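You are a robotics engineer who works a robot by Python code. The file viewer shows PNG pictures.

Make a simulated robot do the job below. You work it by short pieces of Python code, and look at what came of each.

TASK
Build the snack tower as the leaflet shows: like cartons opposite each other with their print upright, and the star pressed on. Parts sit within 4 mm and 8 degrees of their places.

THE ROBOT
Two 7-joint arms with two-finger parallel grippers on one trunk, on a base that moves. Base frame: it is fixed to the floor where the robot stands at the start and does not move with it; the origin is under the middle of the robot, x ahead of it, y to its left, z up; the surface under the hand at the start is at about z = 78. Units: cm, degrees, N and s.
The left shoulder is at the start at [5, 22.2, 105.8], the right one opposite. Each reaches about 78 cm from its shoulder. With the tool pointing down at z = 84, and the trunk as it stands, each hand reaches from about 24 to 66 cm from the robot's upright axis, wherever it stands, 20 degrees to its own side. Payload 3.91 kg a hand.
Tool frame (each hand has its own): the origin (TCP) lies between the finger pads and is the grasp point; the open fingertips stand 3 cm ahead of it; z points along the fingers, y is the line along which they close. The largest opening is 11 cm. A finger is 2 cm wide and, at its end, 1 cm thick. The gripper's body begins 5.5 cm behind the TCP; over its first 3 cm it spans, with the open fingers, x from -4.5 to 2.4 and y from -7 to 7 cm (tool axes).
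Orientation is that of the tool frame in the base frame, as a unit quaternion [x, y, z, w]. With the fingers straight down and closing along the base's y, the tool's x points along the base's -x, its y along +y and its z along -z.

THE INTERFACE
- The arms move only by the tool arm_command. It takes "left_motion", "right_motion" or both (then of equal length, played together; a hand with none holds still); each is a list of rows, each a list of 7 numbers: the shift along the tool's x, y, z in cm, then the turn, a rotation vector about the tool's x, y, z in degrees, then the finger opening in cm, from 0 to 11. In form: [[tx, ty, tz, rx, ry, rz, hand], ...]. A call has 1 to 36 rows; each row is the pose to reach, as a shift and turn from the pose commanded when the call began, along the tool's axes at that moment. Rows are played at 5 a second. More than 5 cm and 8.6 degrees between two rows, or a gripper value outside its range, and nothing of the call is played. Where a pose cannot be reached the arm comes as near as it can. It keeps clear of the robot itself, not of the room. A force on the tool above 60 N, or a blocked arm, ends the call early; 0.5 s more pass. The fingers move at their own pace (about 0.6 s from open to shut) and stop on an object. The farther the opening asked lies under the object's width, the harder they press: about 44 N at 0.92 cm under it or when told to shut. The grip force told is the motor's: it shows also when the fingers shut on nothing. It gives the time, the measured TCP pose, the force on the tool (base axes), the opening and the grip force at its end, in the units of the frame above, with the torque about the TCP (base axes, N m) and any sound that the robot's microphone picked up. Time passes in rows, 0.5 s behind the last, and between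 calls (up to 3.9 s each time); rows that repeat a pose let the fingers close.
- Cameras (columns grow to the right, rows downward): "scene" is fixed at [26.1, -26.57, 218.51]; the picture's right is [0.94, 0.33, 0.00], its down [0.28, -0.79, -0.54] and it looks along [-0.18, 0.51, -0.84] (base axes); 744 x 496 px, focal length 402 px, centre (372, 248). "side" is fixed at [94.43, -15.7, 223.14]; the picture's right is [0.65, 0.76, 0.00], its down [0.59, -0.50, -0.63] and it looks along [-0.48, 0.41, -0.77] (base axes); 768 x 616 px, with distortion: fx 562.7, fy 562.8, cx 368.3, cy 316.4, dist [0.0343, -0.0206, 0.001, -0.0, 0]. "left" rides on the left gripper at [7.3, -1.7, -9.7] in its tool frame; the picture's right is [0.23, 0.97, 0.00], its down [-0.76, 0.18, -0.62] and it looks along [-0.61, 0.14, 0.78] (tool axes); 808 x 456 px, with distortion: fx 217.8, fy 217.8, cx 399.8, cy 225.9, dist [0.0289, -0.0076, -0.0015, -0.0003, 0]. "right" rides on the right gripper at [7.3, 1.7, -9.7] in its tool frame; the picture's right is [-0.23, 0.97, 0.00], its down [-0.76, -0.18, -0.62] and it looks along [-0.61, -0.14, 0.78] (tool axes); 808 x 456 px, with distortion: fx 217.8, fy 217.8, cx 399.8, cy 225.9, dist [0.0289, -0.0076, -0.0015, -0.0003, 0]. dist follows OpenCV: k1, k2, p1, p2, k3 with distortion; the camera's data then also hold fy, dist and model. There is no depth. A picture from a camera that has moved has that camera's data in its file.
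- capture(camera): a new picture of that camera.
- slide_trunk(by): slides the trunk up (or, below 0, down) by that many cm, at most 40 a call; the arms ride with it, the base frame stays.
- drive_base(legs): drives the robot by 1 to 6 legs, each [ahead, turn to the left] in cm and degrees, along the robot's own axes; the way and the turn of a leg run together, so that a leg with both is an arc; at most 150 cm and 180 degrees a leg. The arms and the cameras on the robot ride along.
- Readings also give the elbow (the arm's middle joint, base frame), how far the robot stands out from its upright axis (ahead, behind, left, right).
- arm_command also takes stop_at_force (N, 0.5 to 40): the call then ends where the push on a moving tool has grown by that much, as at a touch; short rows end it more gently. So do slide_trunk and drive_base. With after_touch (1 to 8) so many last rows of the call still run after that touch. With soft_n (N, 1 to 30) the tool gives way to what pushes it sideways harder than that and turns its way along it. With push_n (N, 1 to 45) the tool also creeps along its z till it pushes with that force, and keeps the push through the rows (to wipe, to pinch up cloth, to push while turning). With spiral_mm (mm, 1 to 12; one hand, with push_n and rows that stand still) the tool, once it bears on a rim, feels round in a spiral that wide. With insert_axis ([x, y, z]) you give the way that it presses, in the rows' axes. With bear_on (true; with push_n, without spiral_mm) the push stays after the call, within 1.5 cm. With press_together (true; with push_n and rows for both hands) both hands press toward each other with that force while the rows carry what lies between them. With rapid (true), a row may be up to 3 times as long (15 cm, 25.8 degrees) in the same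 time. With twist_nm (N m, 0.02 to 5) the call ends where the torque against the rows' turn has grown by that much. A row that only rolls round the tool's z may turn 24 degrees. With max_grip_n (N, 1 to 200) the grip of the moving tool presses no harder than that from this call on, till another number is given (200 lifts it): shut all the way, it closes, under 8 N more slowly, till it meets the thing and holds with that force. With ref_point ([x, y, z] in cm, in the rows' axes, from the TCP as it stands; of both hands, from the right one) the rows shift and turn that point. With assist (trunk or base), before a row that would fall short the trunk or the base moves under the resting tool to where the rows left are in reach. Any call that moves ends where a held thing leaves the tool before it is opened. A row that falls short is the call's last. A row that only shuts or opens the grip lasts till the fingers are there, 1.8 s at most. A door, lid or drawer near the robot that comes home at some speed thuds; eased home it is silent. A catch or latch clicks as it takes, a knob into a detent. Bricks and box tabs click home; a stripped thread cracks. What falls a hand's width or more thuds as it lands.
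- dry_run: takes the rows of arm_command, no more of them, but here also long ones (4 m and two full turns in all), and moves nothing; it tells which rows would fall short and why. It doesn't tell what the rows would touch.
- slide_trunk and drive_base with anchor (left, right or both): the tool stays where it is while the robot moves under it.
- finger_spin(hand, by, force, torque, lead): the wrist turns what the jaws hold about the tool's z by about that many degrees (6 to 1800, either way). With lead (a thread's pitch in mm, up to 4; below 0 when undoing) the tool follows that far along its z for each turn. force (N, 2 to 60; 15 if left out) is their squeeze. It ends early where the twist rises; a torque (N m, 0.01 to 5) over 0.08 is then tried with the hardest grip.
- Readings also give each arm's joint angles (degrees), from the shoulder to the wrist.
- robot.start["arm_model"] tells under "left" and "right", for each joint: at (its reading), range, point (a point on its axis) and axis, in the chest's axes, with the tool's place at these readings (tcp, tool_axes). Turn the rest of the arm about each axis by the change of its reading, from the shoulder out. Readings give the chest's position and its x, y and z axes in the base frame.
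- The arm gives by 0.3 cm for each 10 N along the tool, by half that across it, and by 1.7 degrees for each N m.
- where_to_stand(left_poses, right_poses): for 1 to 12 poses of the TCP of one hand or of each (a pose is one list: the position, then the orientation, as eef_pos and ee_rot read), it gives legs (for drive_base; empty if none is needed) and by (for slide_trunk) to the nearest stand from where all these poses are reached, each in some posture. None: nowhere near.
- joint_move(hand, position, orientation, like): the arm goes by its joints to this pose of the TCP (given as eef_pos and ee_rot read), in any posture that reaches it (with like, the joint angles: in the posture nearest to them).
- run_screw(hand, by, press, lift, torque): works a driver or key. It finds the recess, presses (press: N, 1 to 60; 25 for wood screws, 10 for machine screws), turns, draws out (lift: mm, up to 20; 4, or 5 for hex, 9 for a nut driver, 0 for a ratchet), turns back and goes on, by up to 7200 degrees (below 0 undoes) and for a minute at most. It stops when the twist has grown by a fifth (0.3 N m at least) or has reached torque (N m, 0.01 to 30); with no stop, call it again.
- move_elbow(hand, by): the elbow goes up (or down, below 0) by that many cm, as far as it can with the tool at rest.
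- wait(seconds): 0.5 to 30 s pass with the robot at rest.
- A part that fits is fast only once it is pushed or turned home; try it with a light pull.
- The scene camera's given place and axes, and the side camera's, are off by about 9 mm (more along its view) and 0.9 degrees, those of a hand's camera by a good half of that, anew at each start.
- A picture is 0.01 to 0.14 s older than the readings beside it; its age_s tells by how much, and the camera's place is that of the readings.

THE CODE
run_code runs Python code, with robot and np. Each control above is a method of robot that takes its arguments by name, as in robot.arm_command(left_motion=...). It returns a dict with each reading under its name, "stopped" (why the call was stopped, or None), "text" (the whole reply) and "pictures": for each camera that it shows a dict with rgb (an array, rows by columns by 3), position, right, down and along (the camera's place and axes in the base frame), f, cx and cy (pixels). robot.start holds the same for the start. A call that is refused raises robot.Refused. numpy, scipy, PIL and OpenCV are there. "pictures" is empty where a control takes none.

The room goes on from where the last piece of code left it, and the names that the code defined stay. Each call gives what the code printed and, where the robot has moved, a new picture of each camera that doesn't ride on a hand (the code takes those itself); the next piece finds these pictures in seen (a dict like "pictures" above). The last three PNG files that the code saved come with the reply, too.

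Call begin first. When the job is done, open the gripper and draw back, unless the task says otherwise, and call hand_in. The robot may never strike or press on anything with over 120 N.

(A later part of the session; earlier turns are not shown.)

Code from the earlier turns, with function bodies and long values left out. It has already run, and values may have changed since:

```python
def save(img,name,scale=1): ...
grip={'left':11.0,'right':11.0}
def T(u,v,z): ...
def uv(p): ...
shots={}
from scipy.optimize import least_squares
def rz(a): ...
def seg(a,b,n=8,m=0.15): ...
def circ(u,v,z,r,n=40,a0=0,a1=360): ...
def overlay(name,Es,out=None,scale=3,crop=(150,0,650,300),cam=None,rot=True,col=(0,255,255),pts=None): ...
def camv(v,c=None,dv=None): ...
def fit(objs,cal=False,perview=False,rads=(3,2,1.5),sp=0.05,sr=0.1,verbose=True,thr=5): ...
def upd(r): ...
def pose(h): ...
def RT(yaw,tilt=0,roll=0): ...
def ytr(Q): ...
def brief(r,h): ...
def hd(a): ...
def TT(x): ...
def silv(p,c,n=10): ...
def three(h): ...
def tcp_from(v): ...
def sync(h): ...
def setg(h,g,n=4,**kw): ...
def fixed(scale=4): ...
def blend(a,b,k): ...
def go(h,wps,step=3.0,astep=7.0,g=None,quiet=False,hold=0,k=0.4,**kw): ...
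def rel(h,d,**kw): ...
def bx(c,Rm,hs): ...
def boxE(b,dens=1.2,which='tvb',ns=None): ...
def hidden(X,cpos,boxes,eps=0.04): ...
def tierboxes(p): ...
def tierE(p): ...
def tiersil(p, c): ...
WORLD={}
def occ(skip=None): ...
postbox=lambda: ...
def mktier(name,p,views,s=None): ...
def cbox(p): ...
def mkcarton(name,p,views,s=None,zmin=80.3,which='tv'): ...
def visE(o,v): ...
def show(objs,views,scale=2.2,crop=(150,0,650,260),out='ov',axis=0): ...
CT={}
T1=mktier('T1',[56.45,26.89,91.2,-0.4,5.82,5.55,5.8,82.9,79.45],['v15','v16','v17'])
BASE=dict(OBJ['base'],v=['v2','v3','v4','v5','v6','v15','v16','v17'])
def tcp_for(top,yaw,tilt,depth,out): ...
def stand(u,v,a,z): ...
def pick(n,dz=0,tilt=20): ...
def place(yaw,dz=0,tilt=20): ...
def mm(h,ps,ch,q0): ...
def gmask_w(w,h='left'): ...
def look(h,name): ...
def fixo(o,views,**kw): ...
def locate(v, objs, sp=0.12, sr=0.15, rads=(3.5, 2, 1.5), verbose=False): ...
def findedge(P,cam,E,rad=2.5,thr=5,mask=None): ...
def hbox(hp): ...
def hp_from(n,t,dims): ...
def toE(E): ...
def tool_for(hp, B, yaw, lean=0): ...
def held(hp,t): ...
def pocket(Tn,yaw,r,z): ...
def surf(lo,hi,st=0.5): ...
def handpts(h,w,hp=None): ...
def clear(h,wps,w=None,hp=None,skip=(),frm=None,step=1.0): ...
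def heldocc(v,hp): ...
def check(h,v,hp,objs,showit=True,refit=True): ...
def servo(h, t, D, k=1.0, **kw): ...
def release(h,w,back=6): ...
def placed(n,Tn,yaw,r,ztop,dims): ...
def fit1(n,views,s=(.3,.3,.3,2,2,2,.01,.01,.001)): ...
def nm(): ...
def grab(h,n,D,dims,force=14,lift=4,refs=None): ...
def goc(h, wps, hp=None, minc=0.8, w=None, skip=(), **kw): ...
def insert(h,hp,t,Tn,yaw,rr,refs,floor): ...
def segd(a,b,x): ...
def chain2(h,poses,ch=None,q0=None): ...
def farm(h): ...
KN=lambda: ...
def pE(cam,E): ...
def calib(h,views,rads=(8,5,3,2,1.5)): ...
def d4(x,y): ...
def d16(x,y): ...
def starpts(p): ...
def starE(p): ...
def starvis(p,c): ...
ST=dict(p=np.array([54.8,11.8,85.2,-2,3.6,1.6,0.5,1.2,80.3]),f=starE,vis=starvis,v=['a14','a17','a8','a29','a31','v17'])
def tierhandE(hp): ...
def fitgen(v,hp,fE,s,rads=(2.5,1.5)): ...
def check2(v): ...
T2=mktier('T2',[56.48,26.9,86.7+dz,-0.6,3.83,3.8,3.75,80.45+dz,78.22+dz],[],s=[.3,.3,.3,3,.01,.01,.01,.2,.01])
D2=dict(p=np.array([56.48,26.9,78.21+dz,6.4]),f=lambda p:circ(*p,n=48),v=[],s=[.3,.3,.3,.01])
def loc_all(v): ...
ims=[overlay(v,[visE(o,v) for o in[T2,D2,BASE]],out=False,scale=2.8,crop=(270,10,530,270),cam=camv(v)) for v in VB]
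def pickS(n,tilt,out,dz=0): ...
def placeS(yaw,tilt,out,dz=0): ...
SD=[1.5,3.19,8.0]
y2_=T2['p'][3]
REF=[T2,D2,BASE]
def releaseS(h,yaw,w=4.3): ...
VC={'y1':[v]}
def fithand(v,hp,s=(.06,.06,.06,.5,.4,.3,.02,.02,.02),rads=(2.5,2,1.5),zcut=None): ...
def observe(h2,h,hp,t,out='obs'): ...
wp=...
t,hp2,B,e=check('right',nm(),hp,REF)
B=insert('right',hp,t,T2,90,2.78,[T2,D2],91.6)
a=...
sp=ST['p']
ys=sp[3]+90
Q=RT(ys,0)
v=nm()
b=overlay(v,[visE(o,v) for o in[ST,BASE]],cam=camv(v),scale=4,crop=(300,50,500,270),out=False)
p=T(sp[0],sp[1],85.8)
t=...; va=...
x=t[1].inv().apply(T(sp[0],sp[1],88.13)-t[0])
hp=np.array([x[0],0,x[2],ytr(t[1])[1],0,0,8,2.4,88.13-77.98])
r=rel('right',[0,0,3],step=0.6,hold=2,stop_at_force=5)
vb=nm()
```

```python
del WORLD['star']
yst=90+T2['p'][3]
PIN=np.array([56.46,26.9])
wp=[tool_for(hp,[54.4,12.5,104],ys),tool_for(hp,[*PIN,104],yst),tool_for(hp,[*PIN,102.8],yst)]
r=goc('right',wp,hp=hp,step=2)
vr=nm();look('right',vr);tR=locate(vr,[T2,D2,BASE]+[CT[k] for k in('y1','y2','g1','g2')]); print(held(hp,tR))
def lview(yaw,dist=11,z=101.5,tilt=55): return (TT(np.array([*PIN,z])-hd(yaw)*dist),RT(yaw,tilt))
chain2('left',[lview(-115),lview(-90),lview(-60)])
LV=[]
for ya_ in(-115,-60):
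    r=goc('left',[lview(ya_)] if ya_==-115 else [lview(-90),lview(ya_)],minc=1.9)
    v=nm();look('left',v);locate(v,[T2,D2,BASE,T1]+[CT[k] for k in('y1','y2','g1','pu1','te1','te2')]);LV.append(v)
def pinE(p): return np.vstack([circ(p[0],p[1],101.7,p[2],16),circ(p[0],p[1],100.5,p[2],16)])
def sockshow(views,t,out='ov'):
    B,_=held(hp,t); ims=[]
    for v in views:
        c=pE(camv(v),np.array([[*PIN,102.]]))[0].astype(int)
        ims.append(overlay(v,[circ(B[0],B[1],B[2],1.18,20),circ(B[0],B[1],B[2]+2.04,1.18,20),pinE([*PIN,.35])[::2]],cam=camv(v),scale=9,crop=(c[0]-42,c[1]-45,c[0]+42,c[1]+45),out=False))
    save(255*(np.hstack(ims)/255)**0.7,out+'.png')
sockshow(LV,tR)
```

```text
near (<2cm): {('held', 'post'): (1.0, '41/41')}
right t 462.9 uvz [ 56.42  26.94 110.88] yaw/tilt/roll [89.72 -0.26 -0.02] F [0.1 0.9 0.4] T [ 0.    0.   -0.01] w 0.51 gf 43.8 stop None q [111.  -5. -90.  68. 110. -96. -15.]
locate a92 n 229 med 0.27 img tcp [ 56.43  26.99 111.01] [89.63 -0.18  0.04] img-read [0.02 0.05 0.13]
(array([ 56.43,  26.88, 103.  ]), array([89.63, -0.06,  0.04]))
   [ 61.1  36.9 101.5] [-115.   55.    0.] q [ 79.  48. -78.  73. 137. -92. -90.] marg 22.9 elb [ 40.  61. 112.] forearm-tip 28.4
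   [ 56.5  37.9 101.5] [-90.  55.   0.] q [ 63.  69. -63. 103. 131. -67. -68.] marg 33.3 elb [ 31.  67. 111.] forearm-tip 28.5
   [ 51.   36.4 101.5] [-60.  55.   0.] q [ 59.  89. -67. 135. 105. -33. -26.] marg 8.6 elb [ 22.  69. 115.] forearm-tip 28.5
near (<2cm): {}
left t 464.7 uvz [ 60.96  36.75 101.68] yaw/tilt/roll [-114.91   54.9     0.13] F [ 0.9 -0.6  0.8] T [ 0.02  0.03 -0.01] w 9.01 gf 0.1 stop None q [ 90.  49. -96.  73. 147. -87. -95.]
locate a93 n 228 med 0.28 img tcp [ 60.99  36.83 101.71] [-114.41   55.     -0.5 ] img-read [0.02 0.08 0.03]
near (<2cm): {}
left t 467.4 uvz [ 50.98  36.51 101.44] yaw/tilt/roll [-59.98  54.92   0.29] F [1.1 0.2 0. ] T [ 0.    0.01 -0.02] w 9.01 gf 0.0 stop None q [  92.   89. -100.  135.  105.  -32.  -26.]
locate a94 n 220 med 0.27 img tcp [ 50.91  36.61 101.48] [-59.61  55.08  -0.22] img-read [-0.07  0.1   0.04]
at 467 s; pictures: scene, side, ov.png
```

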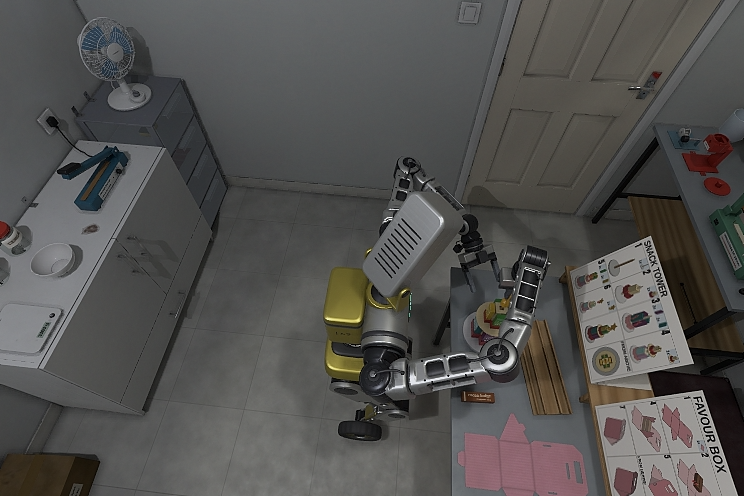

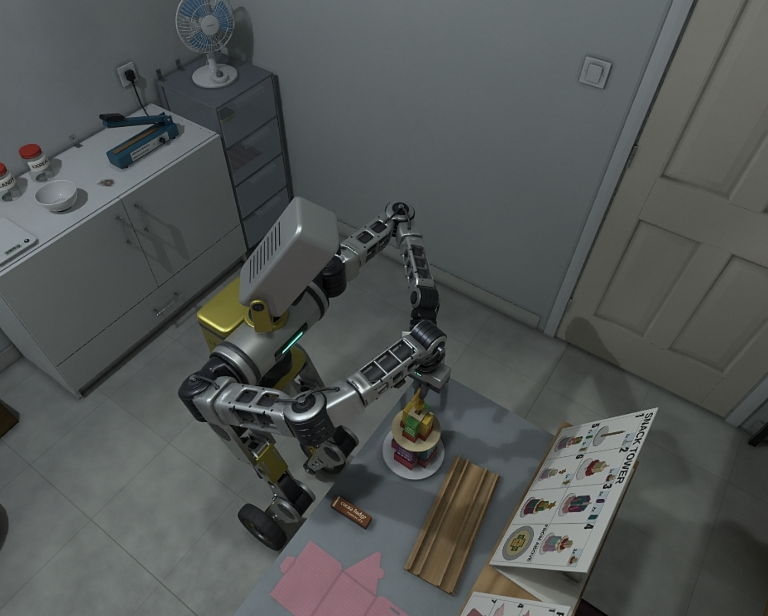

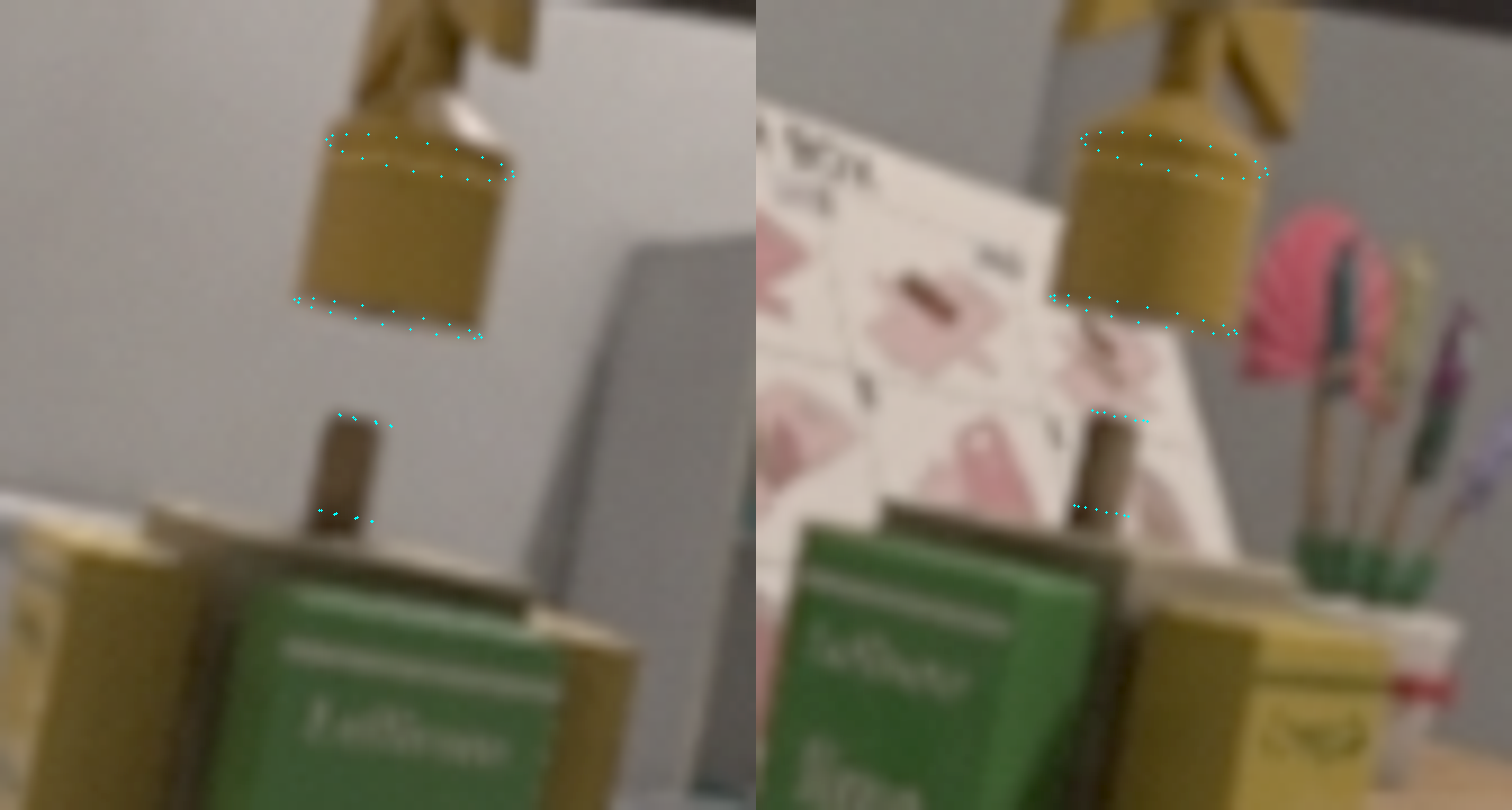

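```python
def cylfit(views,c0,r0,z0,z1,n=10):
    x=np.array([*c0,r0],float)
    def E_(x,v):
        d=uv(camv(v)['position'])[:2]-x[:2]; d/=np.linalg.norm(d); s=np.array([-d[1],d[0]])
        return np.vstack([seg([*(x[:2]+k*s*x[2]),z0],[*(x[:2]+k*s*x[2]),z1],n,0.0) for k in(1,-1)])
    for rad in(2.5,1.5):
        M={v:findedge(shots[v],camv(v),E_(x,v),rad,thr=4) for v in views}
        def f(x): 
            o=np.concatenate([((pE(camv(v),E_(x,v))-M[v][0])*M[v][1]).sum(1)[M[v][2]] for v in views]); return np.r_[np.sign(o)*.4*np.sqrt(np.log1p((o/.4)**2)),(x[:2]-c0)*0.3]
        s=least_squares(f,x); x=s.x
    print('cyl',x.round(3),len(s.fun),np.median(np.abs(s.fun)).round(2)); return x
pin=cylfit(LV,PIN,.35,100.6,101.45); so=cylfit(LV,PIN,1.18,103.3,104.7)
print('socket - pin',so[:2]-pin[:2])
overlay(vr,[visE(o,vr) for o in[T2,D2,BASE]]+[pinE([*PIN,.35])],cam=camv(vr),scale=6,crop=(330,60,490,220),out='ov');
```

```text
cyl [56.58 26.85  0.35] 42 0.11
cyl [56.45 26.88  1.17] 39 0.08
socket - pin [-0.13  0.02]
at 467 s; pictures: ov.png
```

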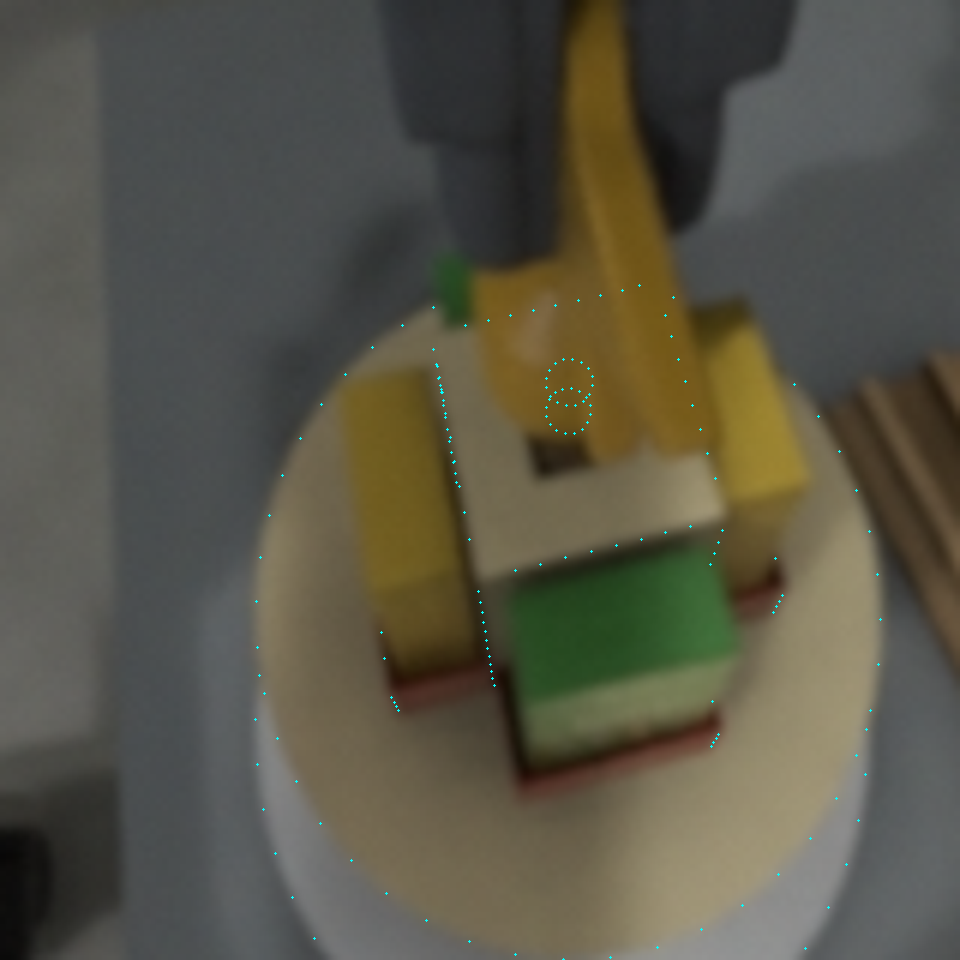

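```python
r=rel('right',[0.12,-0.02,-0.95],step=0.2,hold=3,k=0,stop_at_force=3)
LV=[]
for ya_ in(-60,-115):
    if ya_==-115: r=goc('left',[lview(-90),lview(ya_)],minc=1.9); r=upd(robot.wait(seconds=1))
    v=nm();look('left',v);locate(v,[T2,D2,BASE,T1]+[CT[k] for k in('y1','y2','g1','pu1','te1','te2')]);LV.append(v)
pin=cylfit(LV,pin[:2],.35,100.6,101.45); so=cylfit(LV,pin[:2],1.18,102.4,103.8); print('socket - pin',so[:2]-pin[:2])
vr=nm();look('right',vr);tR=locate(vr,[T2,D2,BASE]+[CT[k] for k in('y1','y2','g1','g2')]); print(held(hp,tR))
sockshow(LV,tR)
```

```text
right t 469.2 uvz [ 56.66  26.97 109.83] yaw/tilt/roll [89.65 -0.31  0.03] F [-1.3  0.4  0.3] T [0.   0.02 0.05] w 0.51 gf 43.6 stop None q [111.  -5. -91.  69. 110. -95. -15.]
locate a95 n 224 med 0.26 img tcp [ 50.91  36.61 101.45] [-59.69  55.    -0.3 ] img-read [-0.03  0.13 -0.01]
near (<2cm): {}
left t 472.0 uvz [ 61.13  36.69 101.52] yaw/tilt/roll [-114.94   55.37   -0.07] F [-0.4 -0.   0.4] T [ 0.02 -0.01  0.01] w 9.01 gf 0.2 stop None q [ 87.  48. -93.  72. 145. -88. -95.]
locate a96 n 232 med 0.32 img tcp [ 61.21  36.83 101.56] [-114.15   55.48   -0.7 ] img-read [0.08 0.13 0.05]
cyl [56.56 26.86  0.34] 42 0.13
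cyl [56.62 26.87  1.17] 40 0.08
socket - pin [0.06 0.01]
locate a97 n 231 med 0.27 img tcp [ 56.63  27.03 109.89] [89.57 -0.22  0.05] img-read [-0.    0.07  0.05]
(array([ 56.62,  26.92, 101.88]), array([89.57, -0.1 ,  0.05]))
at 473 s; pictures: scene, side, ov.png
```

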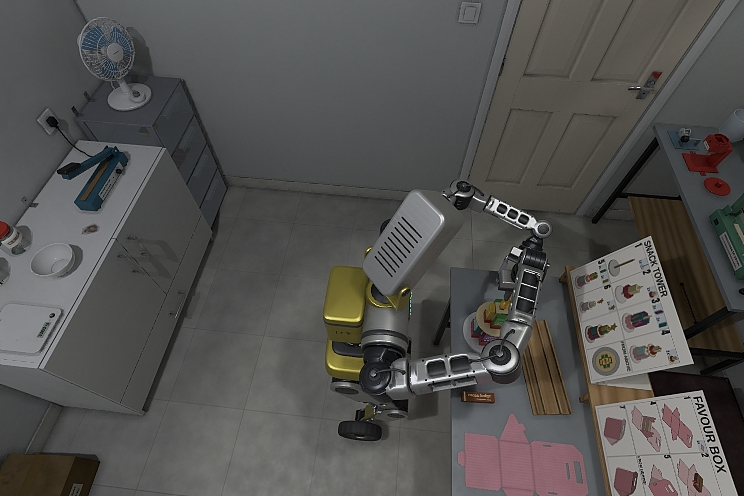

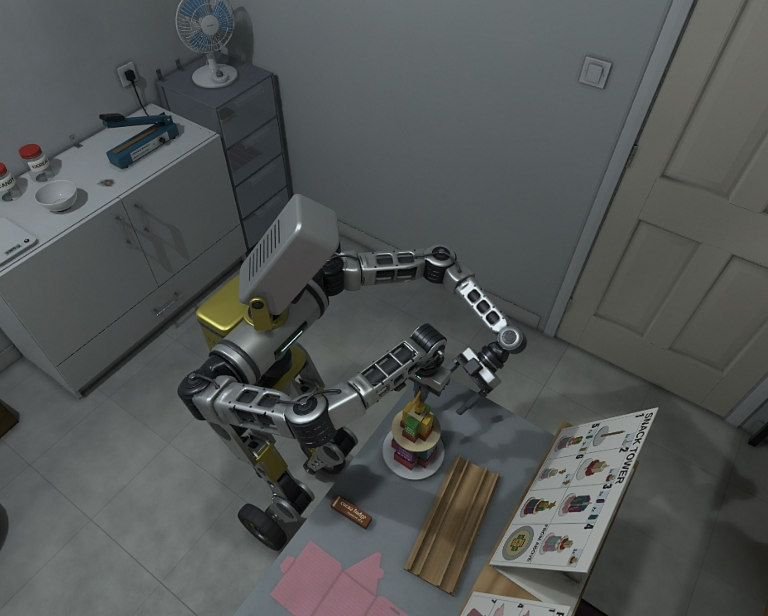

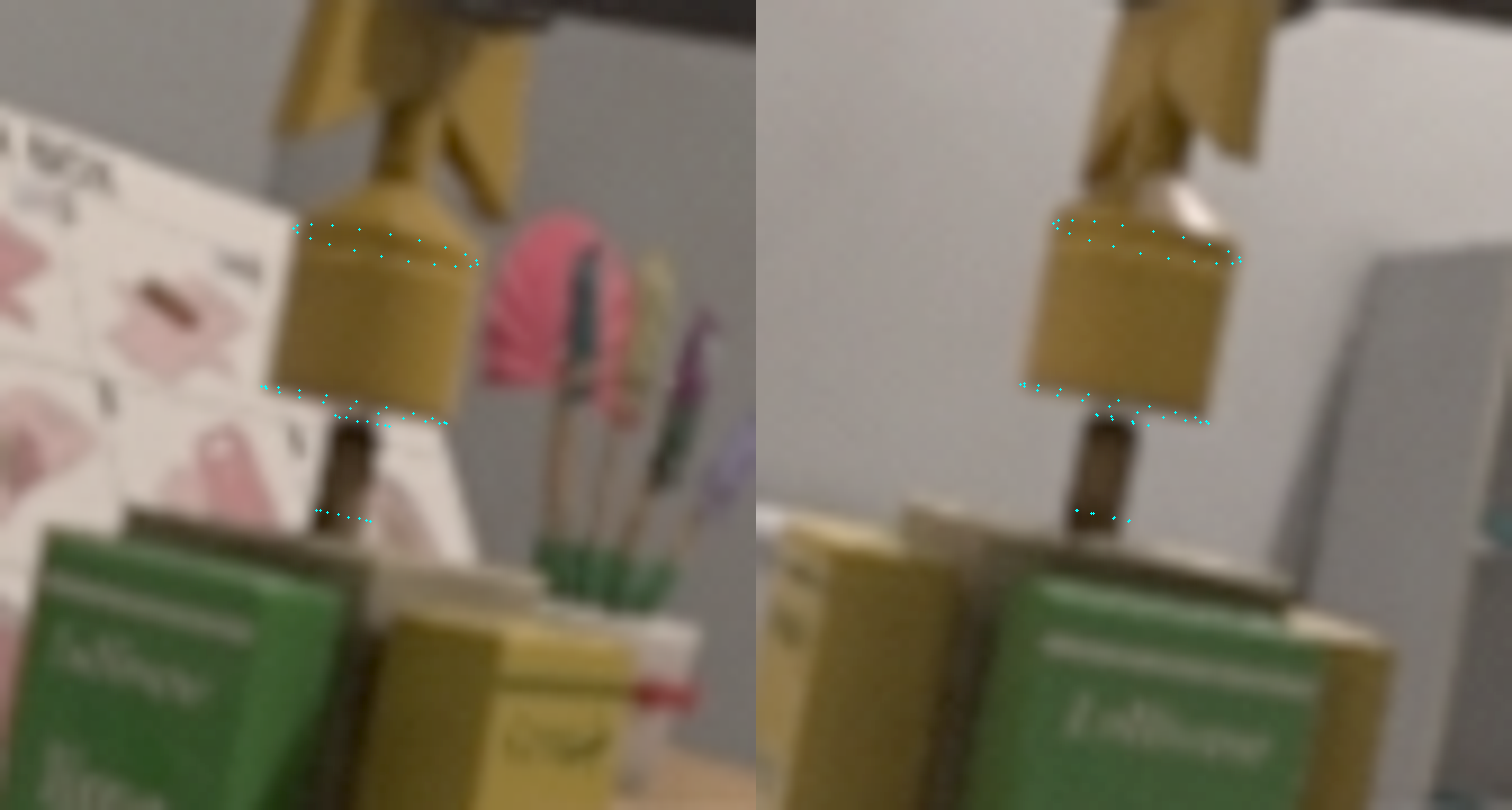

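```python
r=rel('right',[-0.05,-0.01,-0.1],step=0.1,hold=2,k=0,stop_at_force=4)
r=rel('right',[0,0,-1.9],step=0.07,hold=2,k=0,stop_at_force=6)
def starstate():
    v=nm();look('left',v);locate(v,[T2,D2,BASE,T1]+[CT[k] for k in('y1','y2','g1','pu1','te1','te2')])
    vr=nm();look('right',vr);t=locate(vr,[T2,D2,BASE]+[CT[k] for k in('y1','y2','g1','g2')]); print('socket bottom',held(hp,t))
    sockshow([v],t); return v,t
v,tR=starstate()
```

```text
right t 474.0 uvz [ 56.52  26.92 109.82] yaw/tilt/roll [89.66 -0.32 -0.01] F [0.5 0.8 0.5] T [-0.   -0.01  0.01] w 0.51 gf 44.1 stop None q [110.  -5. -92.  70. 110. -94. -14.]
right t 479.9 uvz [ 56.53  26.89 108.37] yaw/tilt/roll [89.7   0.14 -0.02] F [-0.  -1.7  0.7] T [ 0.04 -0.01  0.02] w 0.51 gf 43.8 stop stopped in row 27 (right hand): the force on the tool changed by as much as was asked; the commanded pose now lies on the row's line, as far along as the tool got q [108.  -4. -92.  72. 109. -92. -14.]
    ['heard: snap', "stopped in row 27 (right hand): the force on the tool changed by as much as was asked; the commanded pose now lies on the row's line, as far along as the tool got"]
locate a98 n 228 med 0.35 img tcp [ 61.21  36.83 101.56] [-114.09   55.49   -0.78] img-read [0.08 0.14 0.04]
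locate a99 n 232 med 0.32 img tcp [ 56.58  26.94 108.42] [89.57  0.23  0.04] img-read [0.05 0.04 0.05]
socket bottom (array([ 56.58,  26.89, 100.41]), array([89.57,  0.35,  0.04]))
at 480 s; pictures: scene, side, ov.png
```

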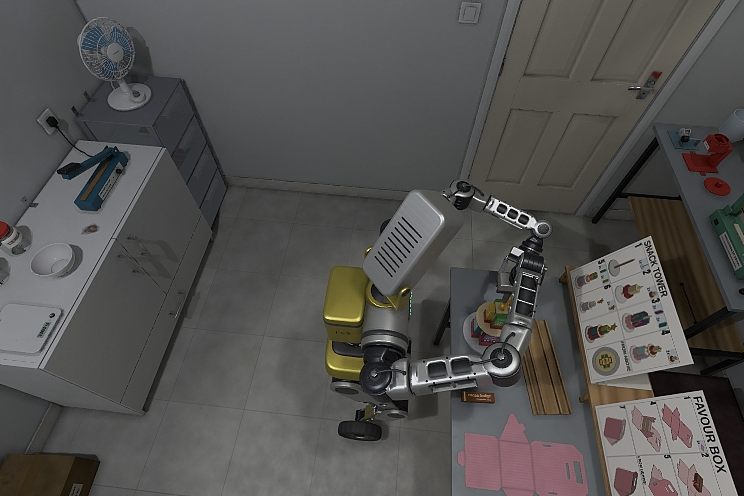

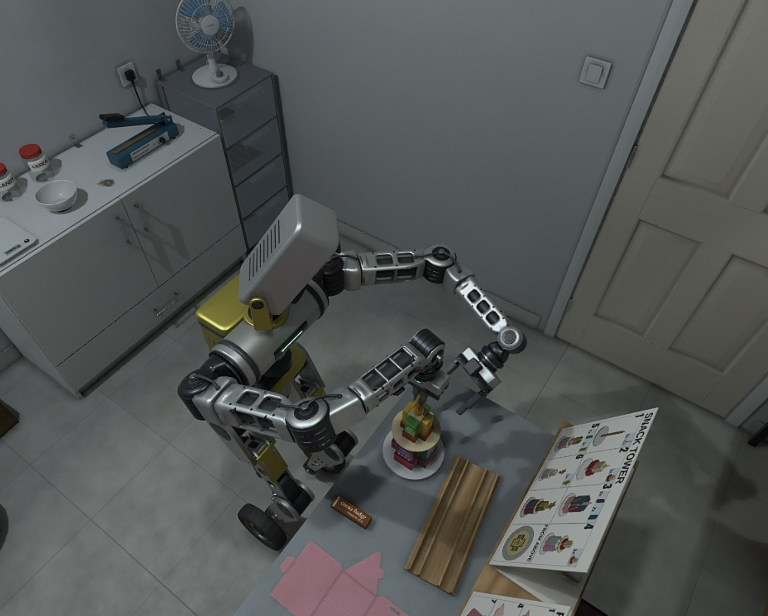

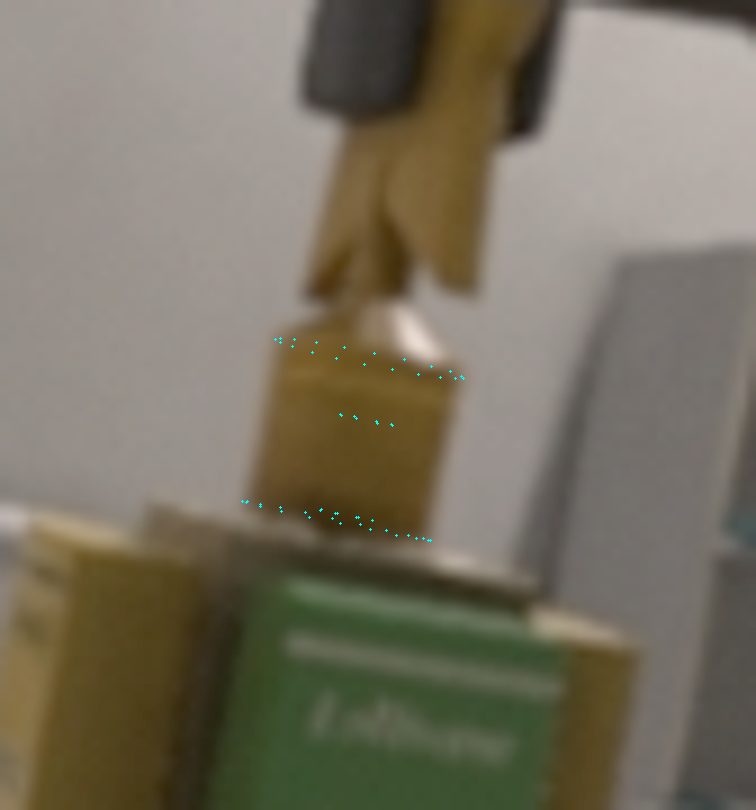

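```python
z0=pose('right')[0][2]
r=rel('right',[0,0,-0.8],step=0.05,hold=3,k=0,stop_at_force=15)
v,tR=starstate()
r=upd(robot.wait(seconds=1)); brief(r,'right')
```

```text
right t 483.9 uvz [ 56.54  26.9  108.38] yaw/tilt/roll [89.7   0.12 -0.01] F [-2.8 -0.8 -0.4] T [ 0.01  0.02 -0.03] w 0.51 gf 43.9 stop stopped in row 17 (right hand): the force on the tool changed by as much as was asked; the commanded pose now lies on the row's line, as far along as the tool got q [108.  -4. -92.  71. 108. -93. -14.]
    ["stopped in row 17 (right hand): the force on the tool changed by as much as was asked; the commanded pose now lies on the row's line, as far along as the tool got"]
locate a100 n 223 med 0.33 img tcp [ 61.18  36.8  101.6 ] [-114.15   55.45   -0.72] img-read [0.07 0.12 0.01]
locate a101 n 231 med 0.3 img tcp [ 56.59  26.93 108.43] [89.57  0.22  0.07] img-read [0.05 0.03 0.04]
socket bottom (array([ 56.58,  26.88, 100.41]), array([89.57,  0.35,  0.07]))
right t 484.9 uvz [ 56.54  26.91 108.39] yaw/tilt/roll [89.7   0.15 -0.01] F [-1.5 -0.8  0. ] T [ 0.01 -0.    0.03] w 0.51 gf 43.9 stop None q [108.  -4. -92.  71. 108. -92. -14.]
at 485 s; pictures: scene, side, ov.png
```

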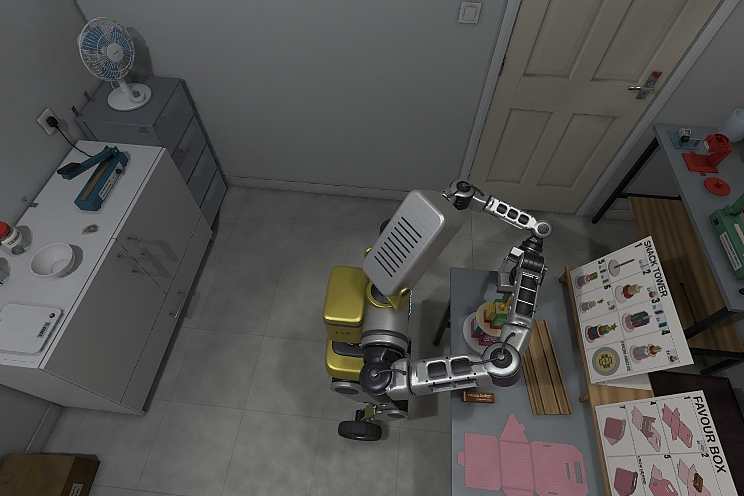

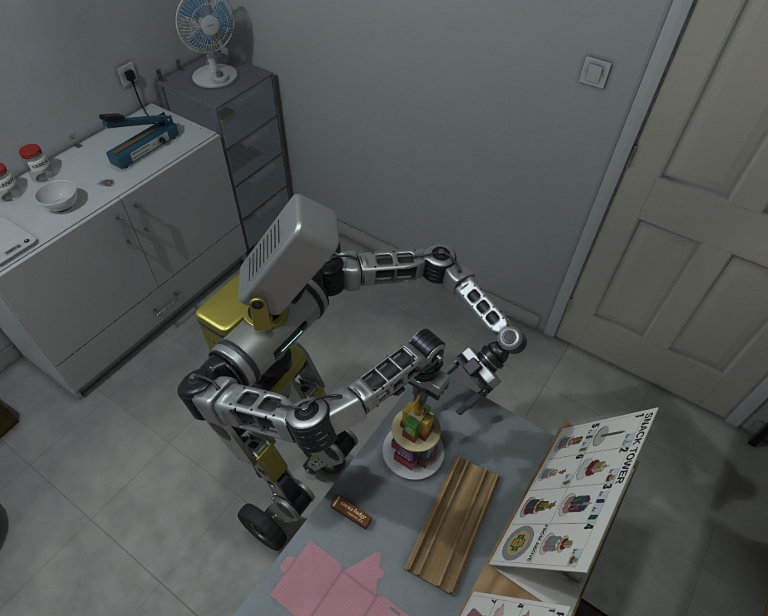

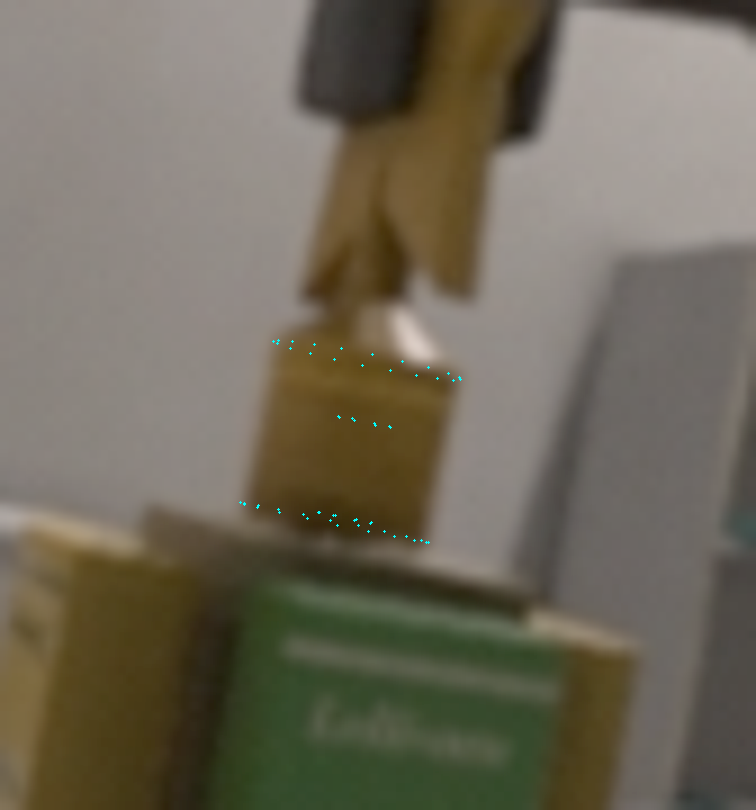

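```python
r=rel('right',[0,0,0.4],step=0.03,hold=3,k=0,stop_at_force=2.5)
v,tR=starstate()
```

```text
right t 486.9 uvz [ 56.53  26.9  108.38] yaw/tilt/roll [89.7   0.14 -0.02] F [-0.4 -0.5 -1.1] T [0.   0.   0.02] w 0.51 gf 44.2 stop stopped in row 8 (right hand): the force on the tool changed by as much as was asked; the commanded pose now lies on the row's line, as far along as the tool got q [108.  -4. -92.  72. 108. -92. -14.]
    ["stopped in row 8 (right hand): the force on the tool changed by as much as was asked; the commanded pose now lies on the row's line, as far along as the tool got"]
locate a102 n 224 med 0.33 img tcp [ 61.21  36.81 101.56] [-114.09   55.5    -0.77] img-read [0.07 0.12 0.05]
locate a103 n 229 med 0.3 img tcp [ 56.58  26.93 108.42] [89.58  0.24  0.02] img-read [0.04 0.04 0.04]
socket bottom (array([ 56.57,  26.89, 100.4 ]), array([89.58,  0.36,  0.02]))
at 487 s; pictures: scene, side, ov.png
```

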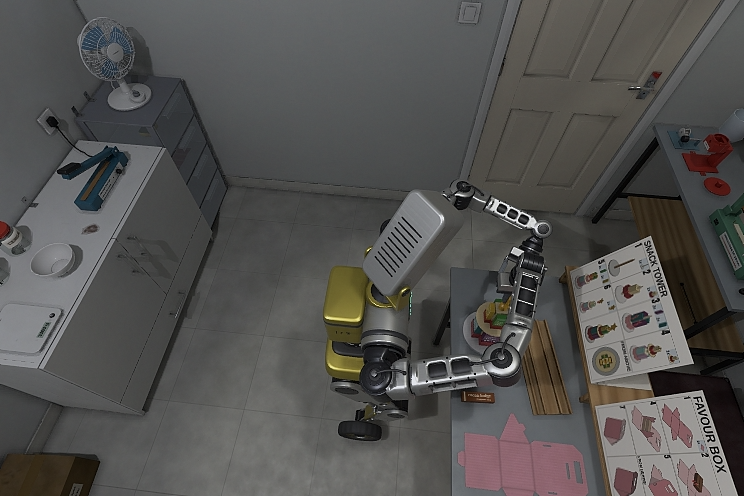

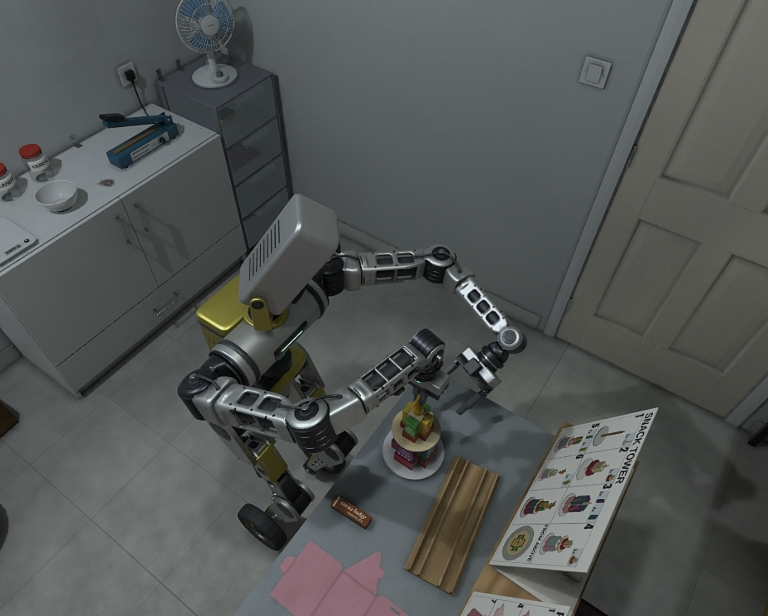

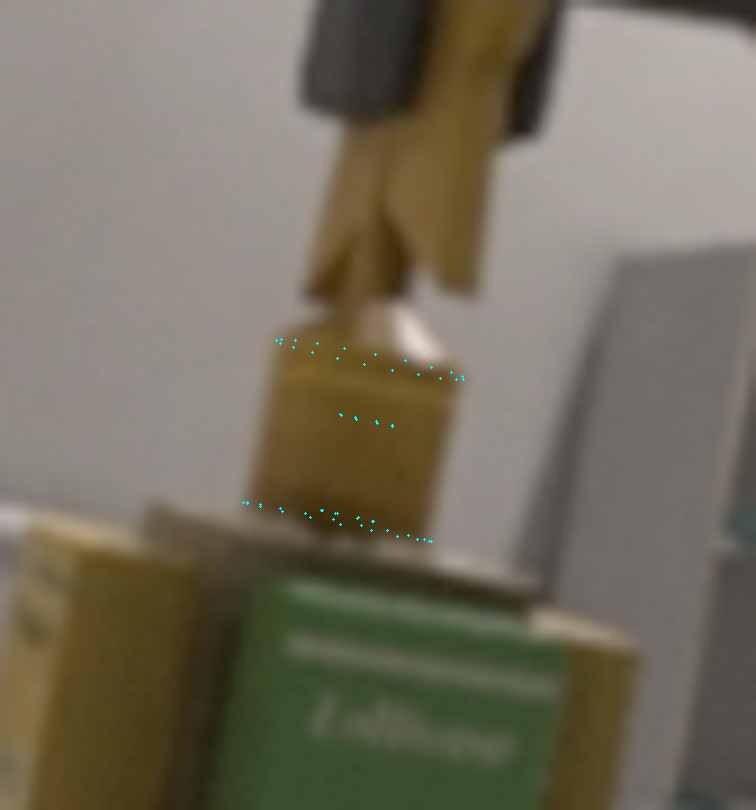

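```python
r=setg('right',3.5,4)
r=rel('right',[0,0,8],step=0.8,stop_at_force=4); assert not r['stopped']
ST2=dict(p=np.array([56.56,26.87,84.13+22.4,-0.5,4.0,2.03,0.56,1.18,102.4]),v=[],s=[.3,.3,.3,5,.01,.01,.01,.01,.01])
ST2['f']=lambda p:starE(p)[:80]; ST2['vis']=lambda p,c:starvis(p,c)[:80]
WORLD['star']=lambda:[bx([56.56,26.87,107],rz(0),[.3,4.1,3.8]),bx([56.56,26.87,101.7],rz(0),[1.2,1.2,1.5])]
FV=[]
TOW=lambda:[T1,T2,D2,BASE]+list(CT.values())
def fv(h):
    v=nm();look(h,v);locate(v,TOW());FV.append(v)
fv('right')
r=goc('right',[(T(58,12,116),RT(85,15)),(T(62,10,104),RT(108,42))],g=11,w=11,minc=1.9); fv('right')
r=goc('right',[(T(47,12,105),RT(52,42))],minc=1.9); fv('right')
r=goc('left',[lview(-122,15,104,42)],g=11,w=11,minc=1.9); fv('left')
r=goc('left',[lview(-90,15,104,42),lview(-58,15,104,42)],minc=1.9); fv('left')
ims=[overlay(v,[],out=False,scale=2.6,crop=(300,0,500,300)) for v in FV[1:]]
save(255*(np.hstack(ims)/255)**0.7,'ov.png')
```

```text
right t 488.0 uvz [ 56.55  27.   108.38] yaw/tilt/roll [89.69  0.15 -0.  ] F [0.7 0.1 0.5] T [0.02 0.01 0.02] w 3.53 gf 0.1 stop None q [108.  -4. -92.  71. 108. -92. -14.]
right t 491.7 uvz [ 56.68  26.87 116.23] yaw/tilt/roll [89.66  0.21  0.03] F [-0.6  0.5  0.6] T [ 0.02 -0.    0.  ] w 3.53 gf 0.0 stop None q [ 114.   -7.  -86.   62.  111. -102.  -18.]
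locate a104 n 242 med 0.24 img tcp [ 56.65  26.96 116.28] [89.57  0.21  0.05] img-read [-0.03  0.09  0.05]
near (<2cm): {}
right t 494.9 uvz [ 61.93  10.11 103.91] yaw/tilt/roll [108.01  42.13  -0.24] F [ 0.1  0.7 -0.2] T [-0.01  0.01  0.  ] w 11.0 gf 0.1 stop None q [ 82.  37. -75.  84. 120. -79. -62.]
locate a105 n 251 med 0.27 img tcp [ 61.88  10.14 103.93] [107.78  42.15  -0.08] img-read [-0.05  0.03  0.02]
near (<2cm): {}
Traceback (most recent call last):
  File "code93", line 13, in <module>
    r=goc('right',[(T(47,12,105),RT(52,42))],minc=1.9); fv('right')
  File "code48", line 7, in goc
    assert 'every row' in d,d
           ^^^^^^^^^^^^^^^^
AssertionError: right hand would fall short: row 7 (row 7: joint 4 at its end (1 is at the shoulder); short by 0.8 cm and 3.0 degrees; the last pose is in reach with the trunk moved by -5.0 cm; with assist the robot looks for a place from which the rows are in reach)
at 495 s; pictures: scene, side
```

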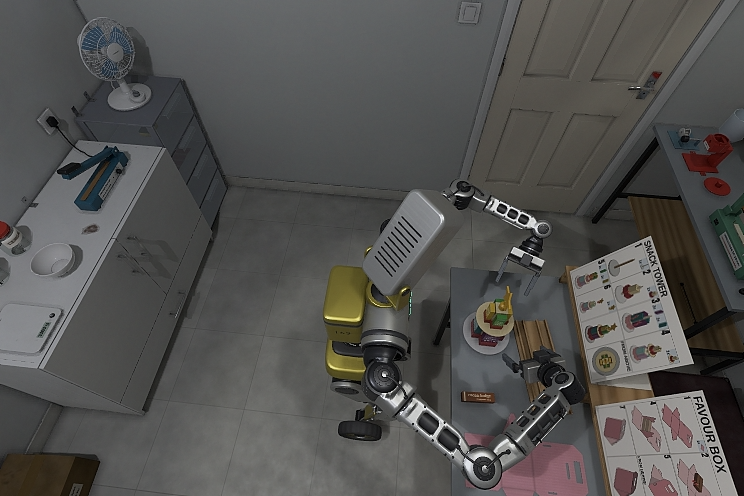

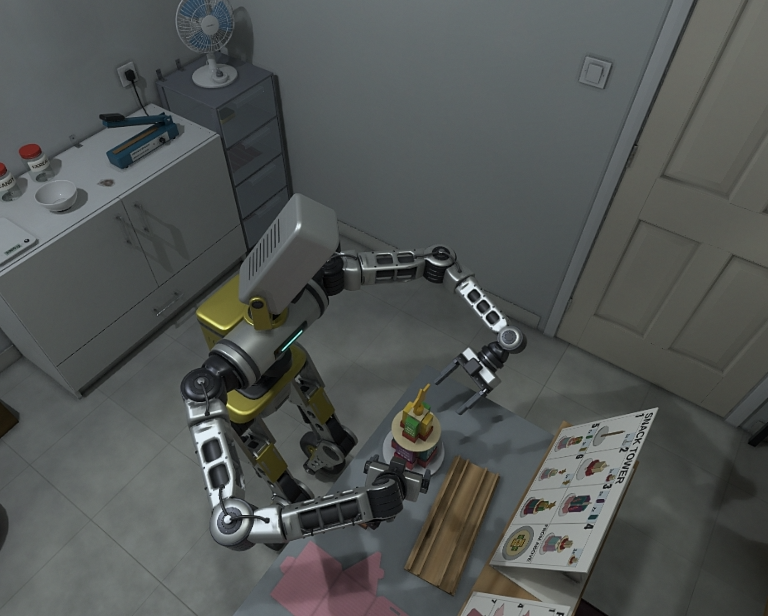

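```python
r=goc('right',[(T(50,11,106),RT(62,36))],minc=1.9); fv('right')
r=goc('left',[lview(-118,15,104,45)],g=11,w=11,minc=1.9); fv('left')
r=goc('left',[lview(-90,15,104,42),lview(-62,15,106,38)],minc=1.9); fv('left')
ims=[overlay(v,[],out=False,scale=2.6,crop=(310,0,490,300)) for v in FV[1:]]
save(255*(np.hstack(ims)/255)**0.7,'ov.png')
for n in CT:
    fit1(n,FV,s=(.3,.3,.3,3,3,3,.01,.01,.001)); p_=CT[n]['p']; print('   >>',n,'radial/side/top',((p_[:3]-[56.48,26.9,0])@rz(p_[3])).round(2))
ST2['v']=FV; fit({'star':ST2},rads=(2.5,1.5))
```

```text
near (<2cm): {}
right t 496.8 uvz [ 49.95  10.98 105.92] yaw/tilt/roll [61.66 35.95  0.24] F [-0.4 -0.3 -0.3] T [0.03 0.01 0.  ] w 11.0 gf 0.0 stop None q [ 96.  52. -84. 135.  86. -62.  25.]
locate a106 n 250 med 0.23 img tcp [ 50.05  11.02 105.97] [61.42 35.86  0.41] img-read [0.09 0.04 0.05]
near (<2cm): {}
left t 497.6 uvz [ 63.55  40.09 103.97] yaw/tilt/roll [-118.     45.07    0.11] F [-0.1  0.1  0.3] T [-0.03  0.03  0.  ] w 10.99 gf 0.0 stop None q [ 92.  45. -93.  64. 137. -96. -97.]
locate a107 n 239 med 0.25 img tcp [ 63.59  39.97 103.99] [-117.68   45.15   -0.33] img-read [ 0.04 -0.12  0.02]
near (<2cm): {}
left t 500.6 uvz [ 49.34  40.05 106.02] yaw/tilt/roll [-61.62  38.    -0.23] F [0.  0.2 0. ] T [ 0.02  0.   -0.02] w 10.99 gf 0.0 stop None q [ 99.  88. -90. 133. 108. -60. -19.]
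locate a108 n 245 med 0.24 img tcp [ 49.47  40.05 106.14] [-61.45  37.94  -0.36] img-read [0.13 0.   0.12]
te1 [52.36 26.98 90.56 -0.65  0.12  0.16  2.19  5.17 10.8 ] +- [0.03 0.06 0.4  0.26 0.33 0.7  0.01 0.01 0.  ] {'a105': (6, 0.33), 'a106': (16, 0.12), 'a107': (6, 0.18), 'a108': (14, 0.16)}
   >> te1 radial/side/top [-4.12  0.03 90.56]
te2 [ 60.66  26.82  90.76 178.45  -0.48  -0.17   2.21   5.17  10.8 ] +- [0.03 0.12 0.14 0.28 0.38 1.27 0.01 0.01 0.  ] {'a105': (12, 0.19), 'a106': (4, 0.47), 'a107': (14, 0.19), 'a108': (4, 0.09)}
   >> te2 radial/side/top [-4.18 -0.04 90.76]
pu1 [ 56.6   31.07  90.84 -90.79   0.26  -0.25   2.2    5.17  10.8 ] +- [0.03 0.04 0.06 0.52 0.59 0.37 0.01 0.01 0.  ] {'a107': (12, 0.14), 'a108': (13, 0.06)}
   >> pu1 radial/side/top [-4.17  0.06 90.84]
pu2 [56.34 22.84 90.57 89.36  0.36 -0.13  2.2   5.18 10.8 ] +- [0.04 0.09 0.08 0.8  1.02 0.46 0.01 0.01 0.  ] {'a105': (20, 0.26), 'a106': (11, 0.23)}
   >> pu2 radial/side/top [-4.06  0.1  90.57]
y1 [53.73 26.91 99.62  0.28 -1.05  0.08  1.52  3.19  8.  ] +- [0.01 0.01 0.01 0.34 0.24 0.32 0.01 0.01 0.  ] {'a104': (36, 0.4), 'a105': (18, 0.32), 'a106': (38, 0.33), 'a107': (16, 0.37), 'a108': (41, 0.23)}
   >> y1 radial/side/top [-2.75  0.02 99.62]
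y2 [ 59.26  26.83  99.6  179.66  -0.29  -0.06   1.49   3.19   8.  ] +- [0.01 0.01 0.01 0.41 0.28 0.35 0.01 0.01 0.  ] {'a104': (26, 0.51), 'a105': (35, 0.21), 'a106': (15, 0.29), 'a107': (38, 0.18), 'a108': (18, 0.19)}
   >> y2 radial/side/top [-2.78  0.06 99.6 ]
g1 [ 56.52  29.58  99.63 -90.56  -0.71  -0.52   1.5    3.19   8.  ] +- [0.02 0.02 0.01 0.82 0.63 0.35 0.01 0.01 0.  ] {'a104': (13, 0.17), 'a106': (7, 0.25), 'a107': (36, 0.15), 'a108': (31, 0.16)}
   >> g1 radial/side/top [-2.68  0.01 99.63]
g2 [56.55 24.04 99.62 88.24 -1.38  0.14  1.49  3.18  8.  ] +- [0.01 0.02 0.01 0.54 0.48 0.26 0.01 0.01 0.  ] {'a104': (31, 0.14), 'a105': (23, 0.1), 'a106': (29, 0.16), 'a108': (8, 0.66)}
   >> g2 radial/side/top [-2.86 -0.16 99.62]
star [ 56.51  26.91 106.41   0.11   4.     2.03   0.56   1.18 102.4 ] +- [0.01 0.02 0.03 0.17 0.01 0.01 0.01 0.01 0.01] {'a104': (27, 0.11), 'a105': (12, 0.17), 'a106': (11, 0.21), 'a107': (14, 0.39), 'a108': (16, 0.21)}
at 501 s; pictures: scene, side, ov.png
```

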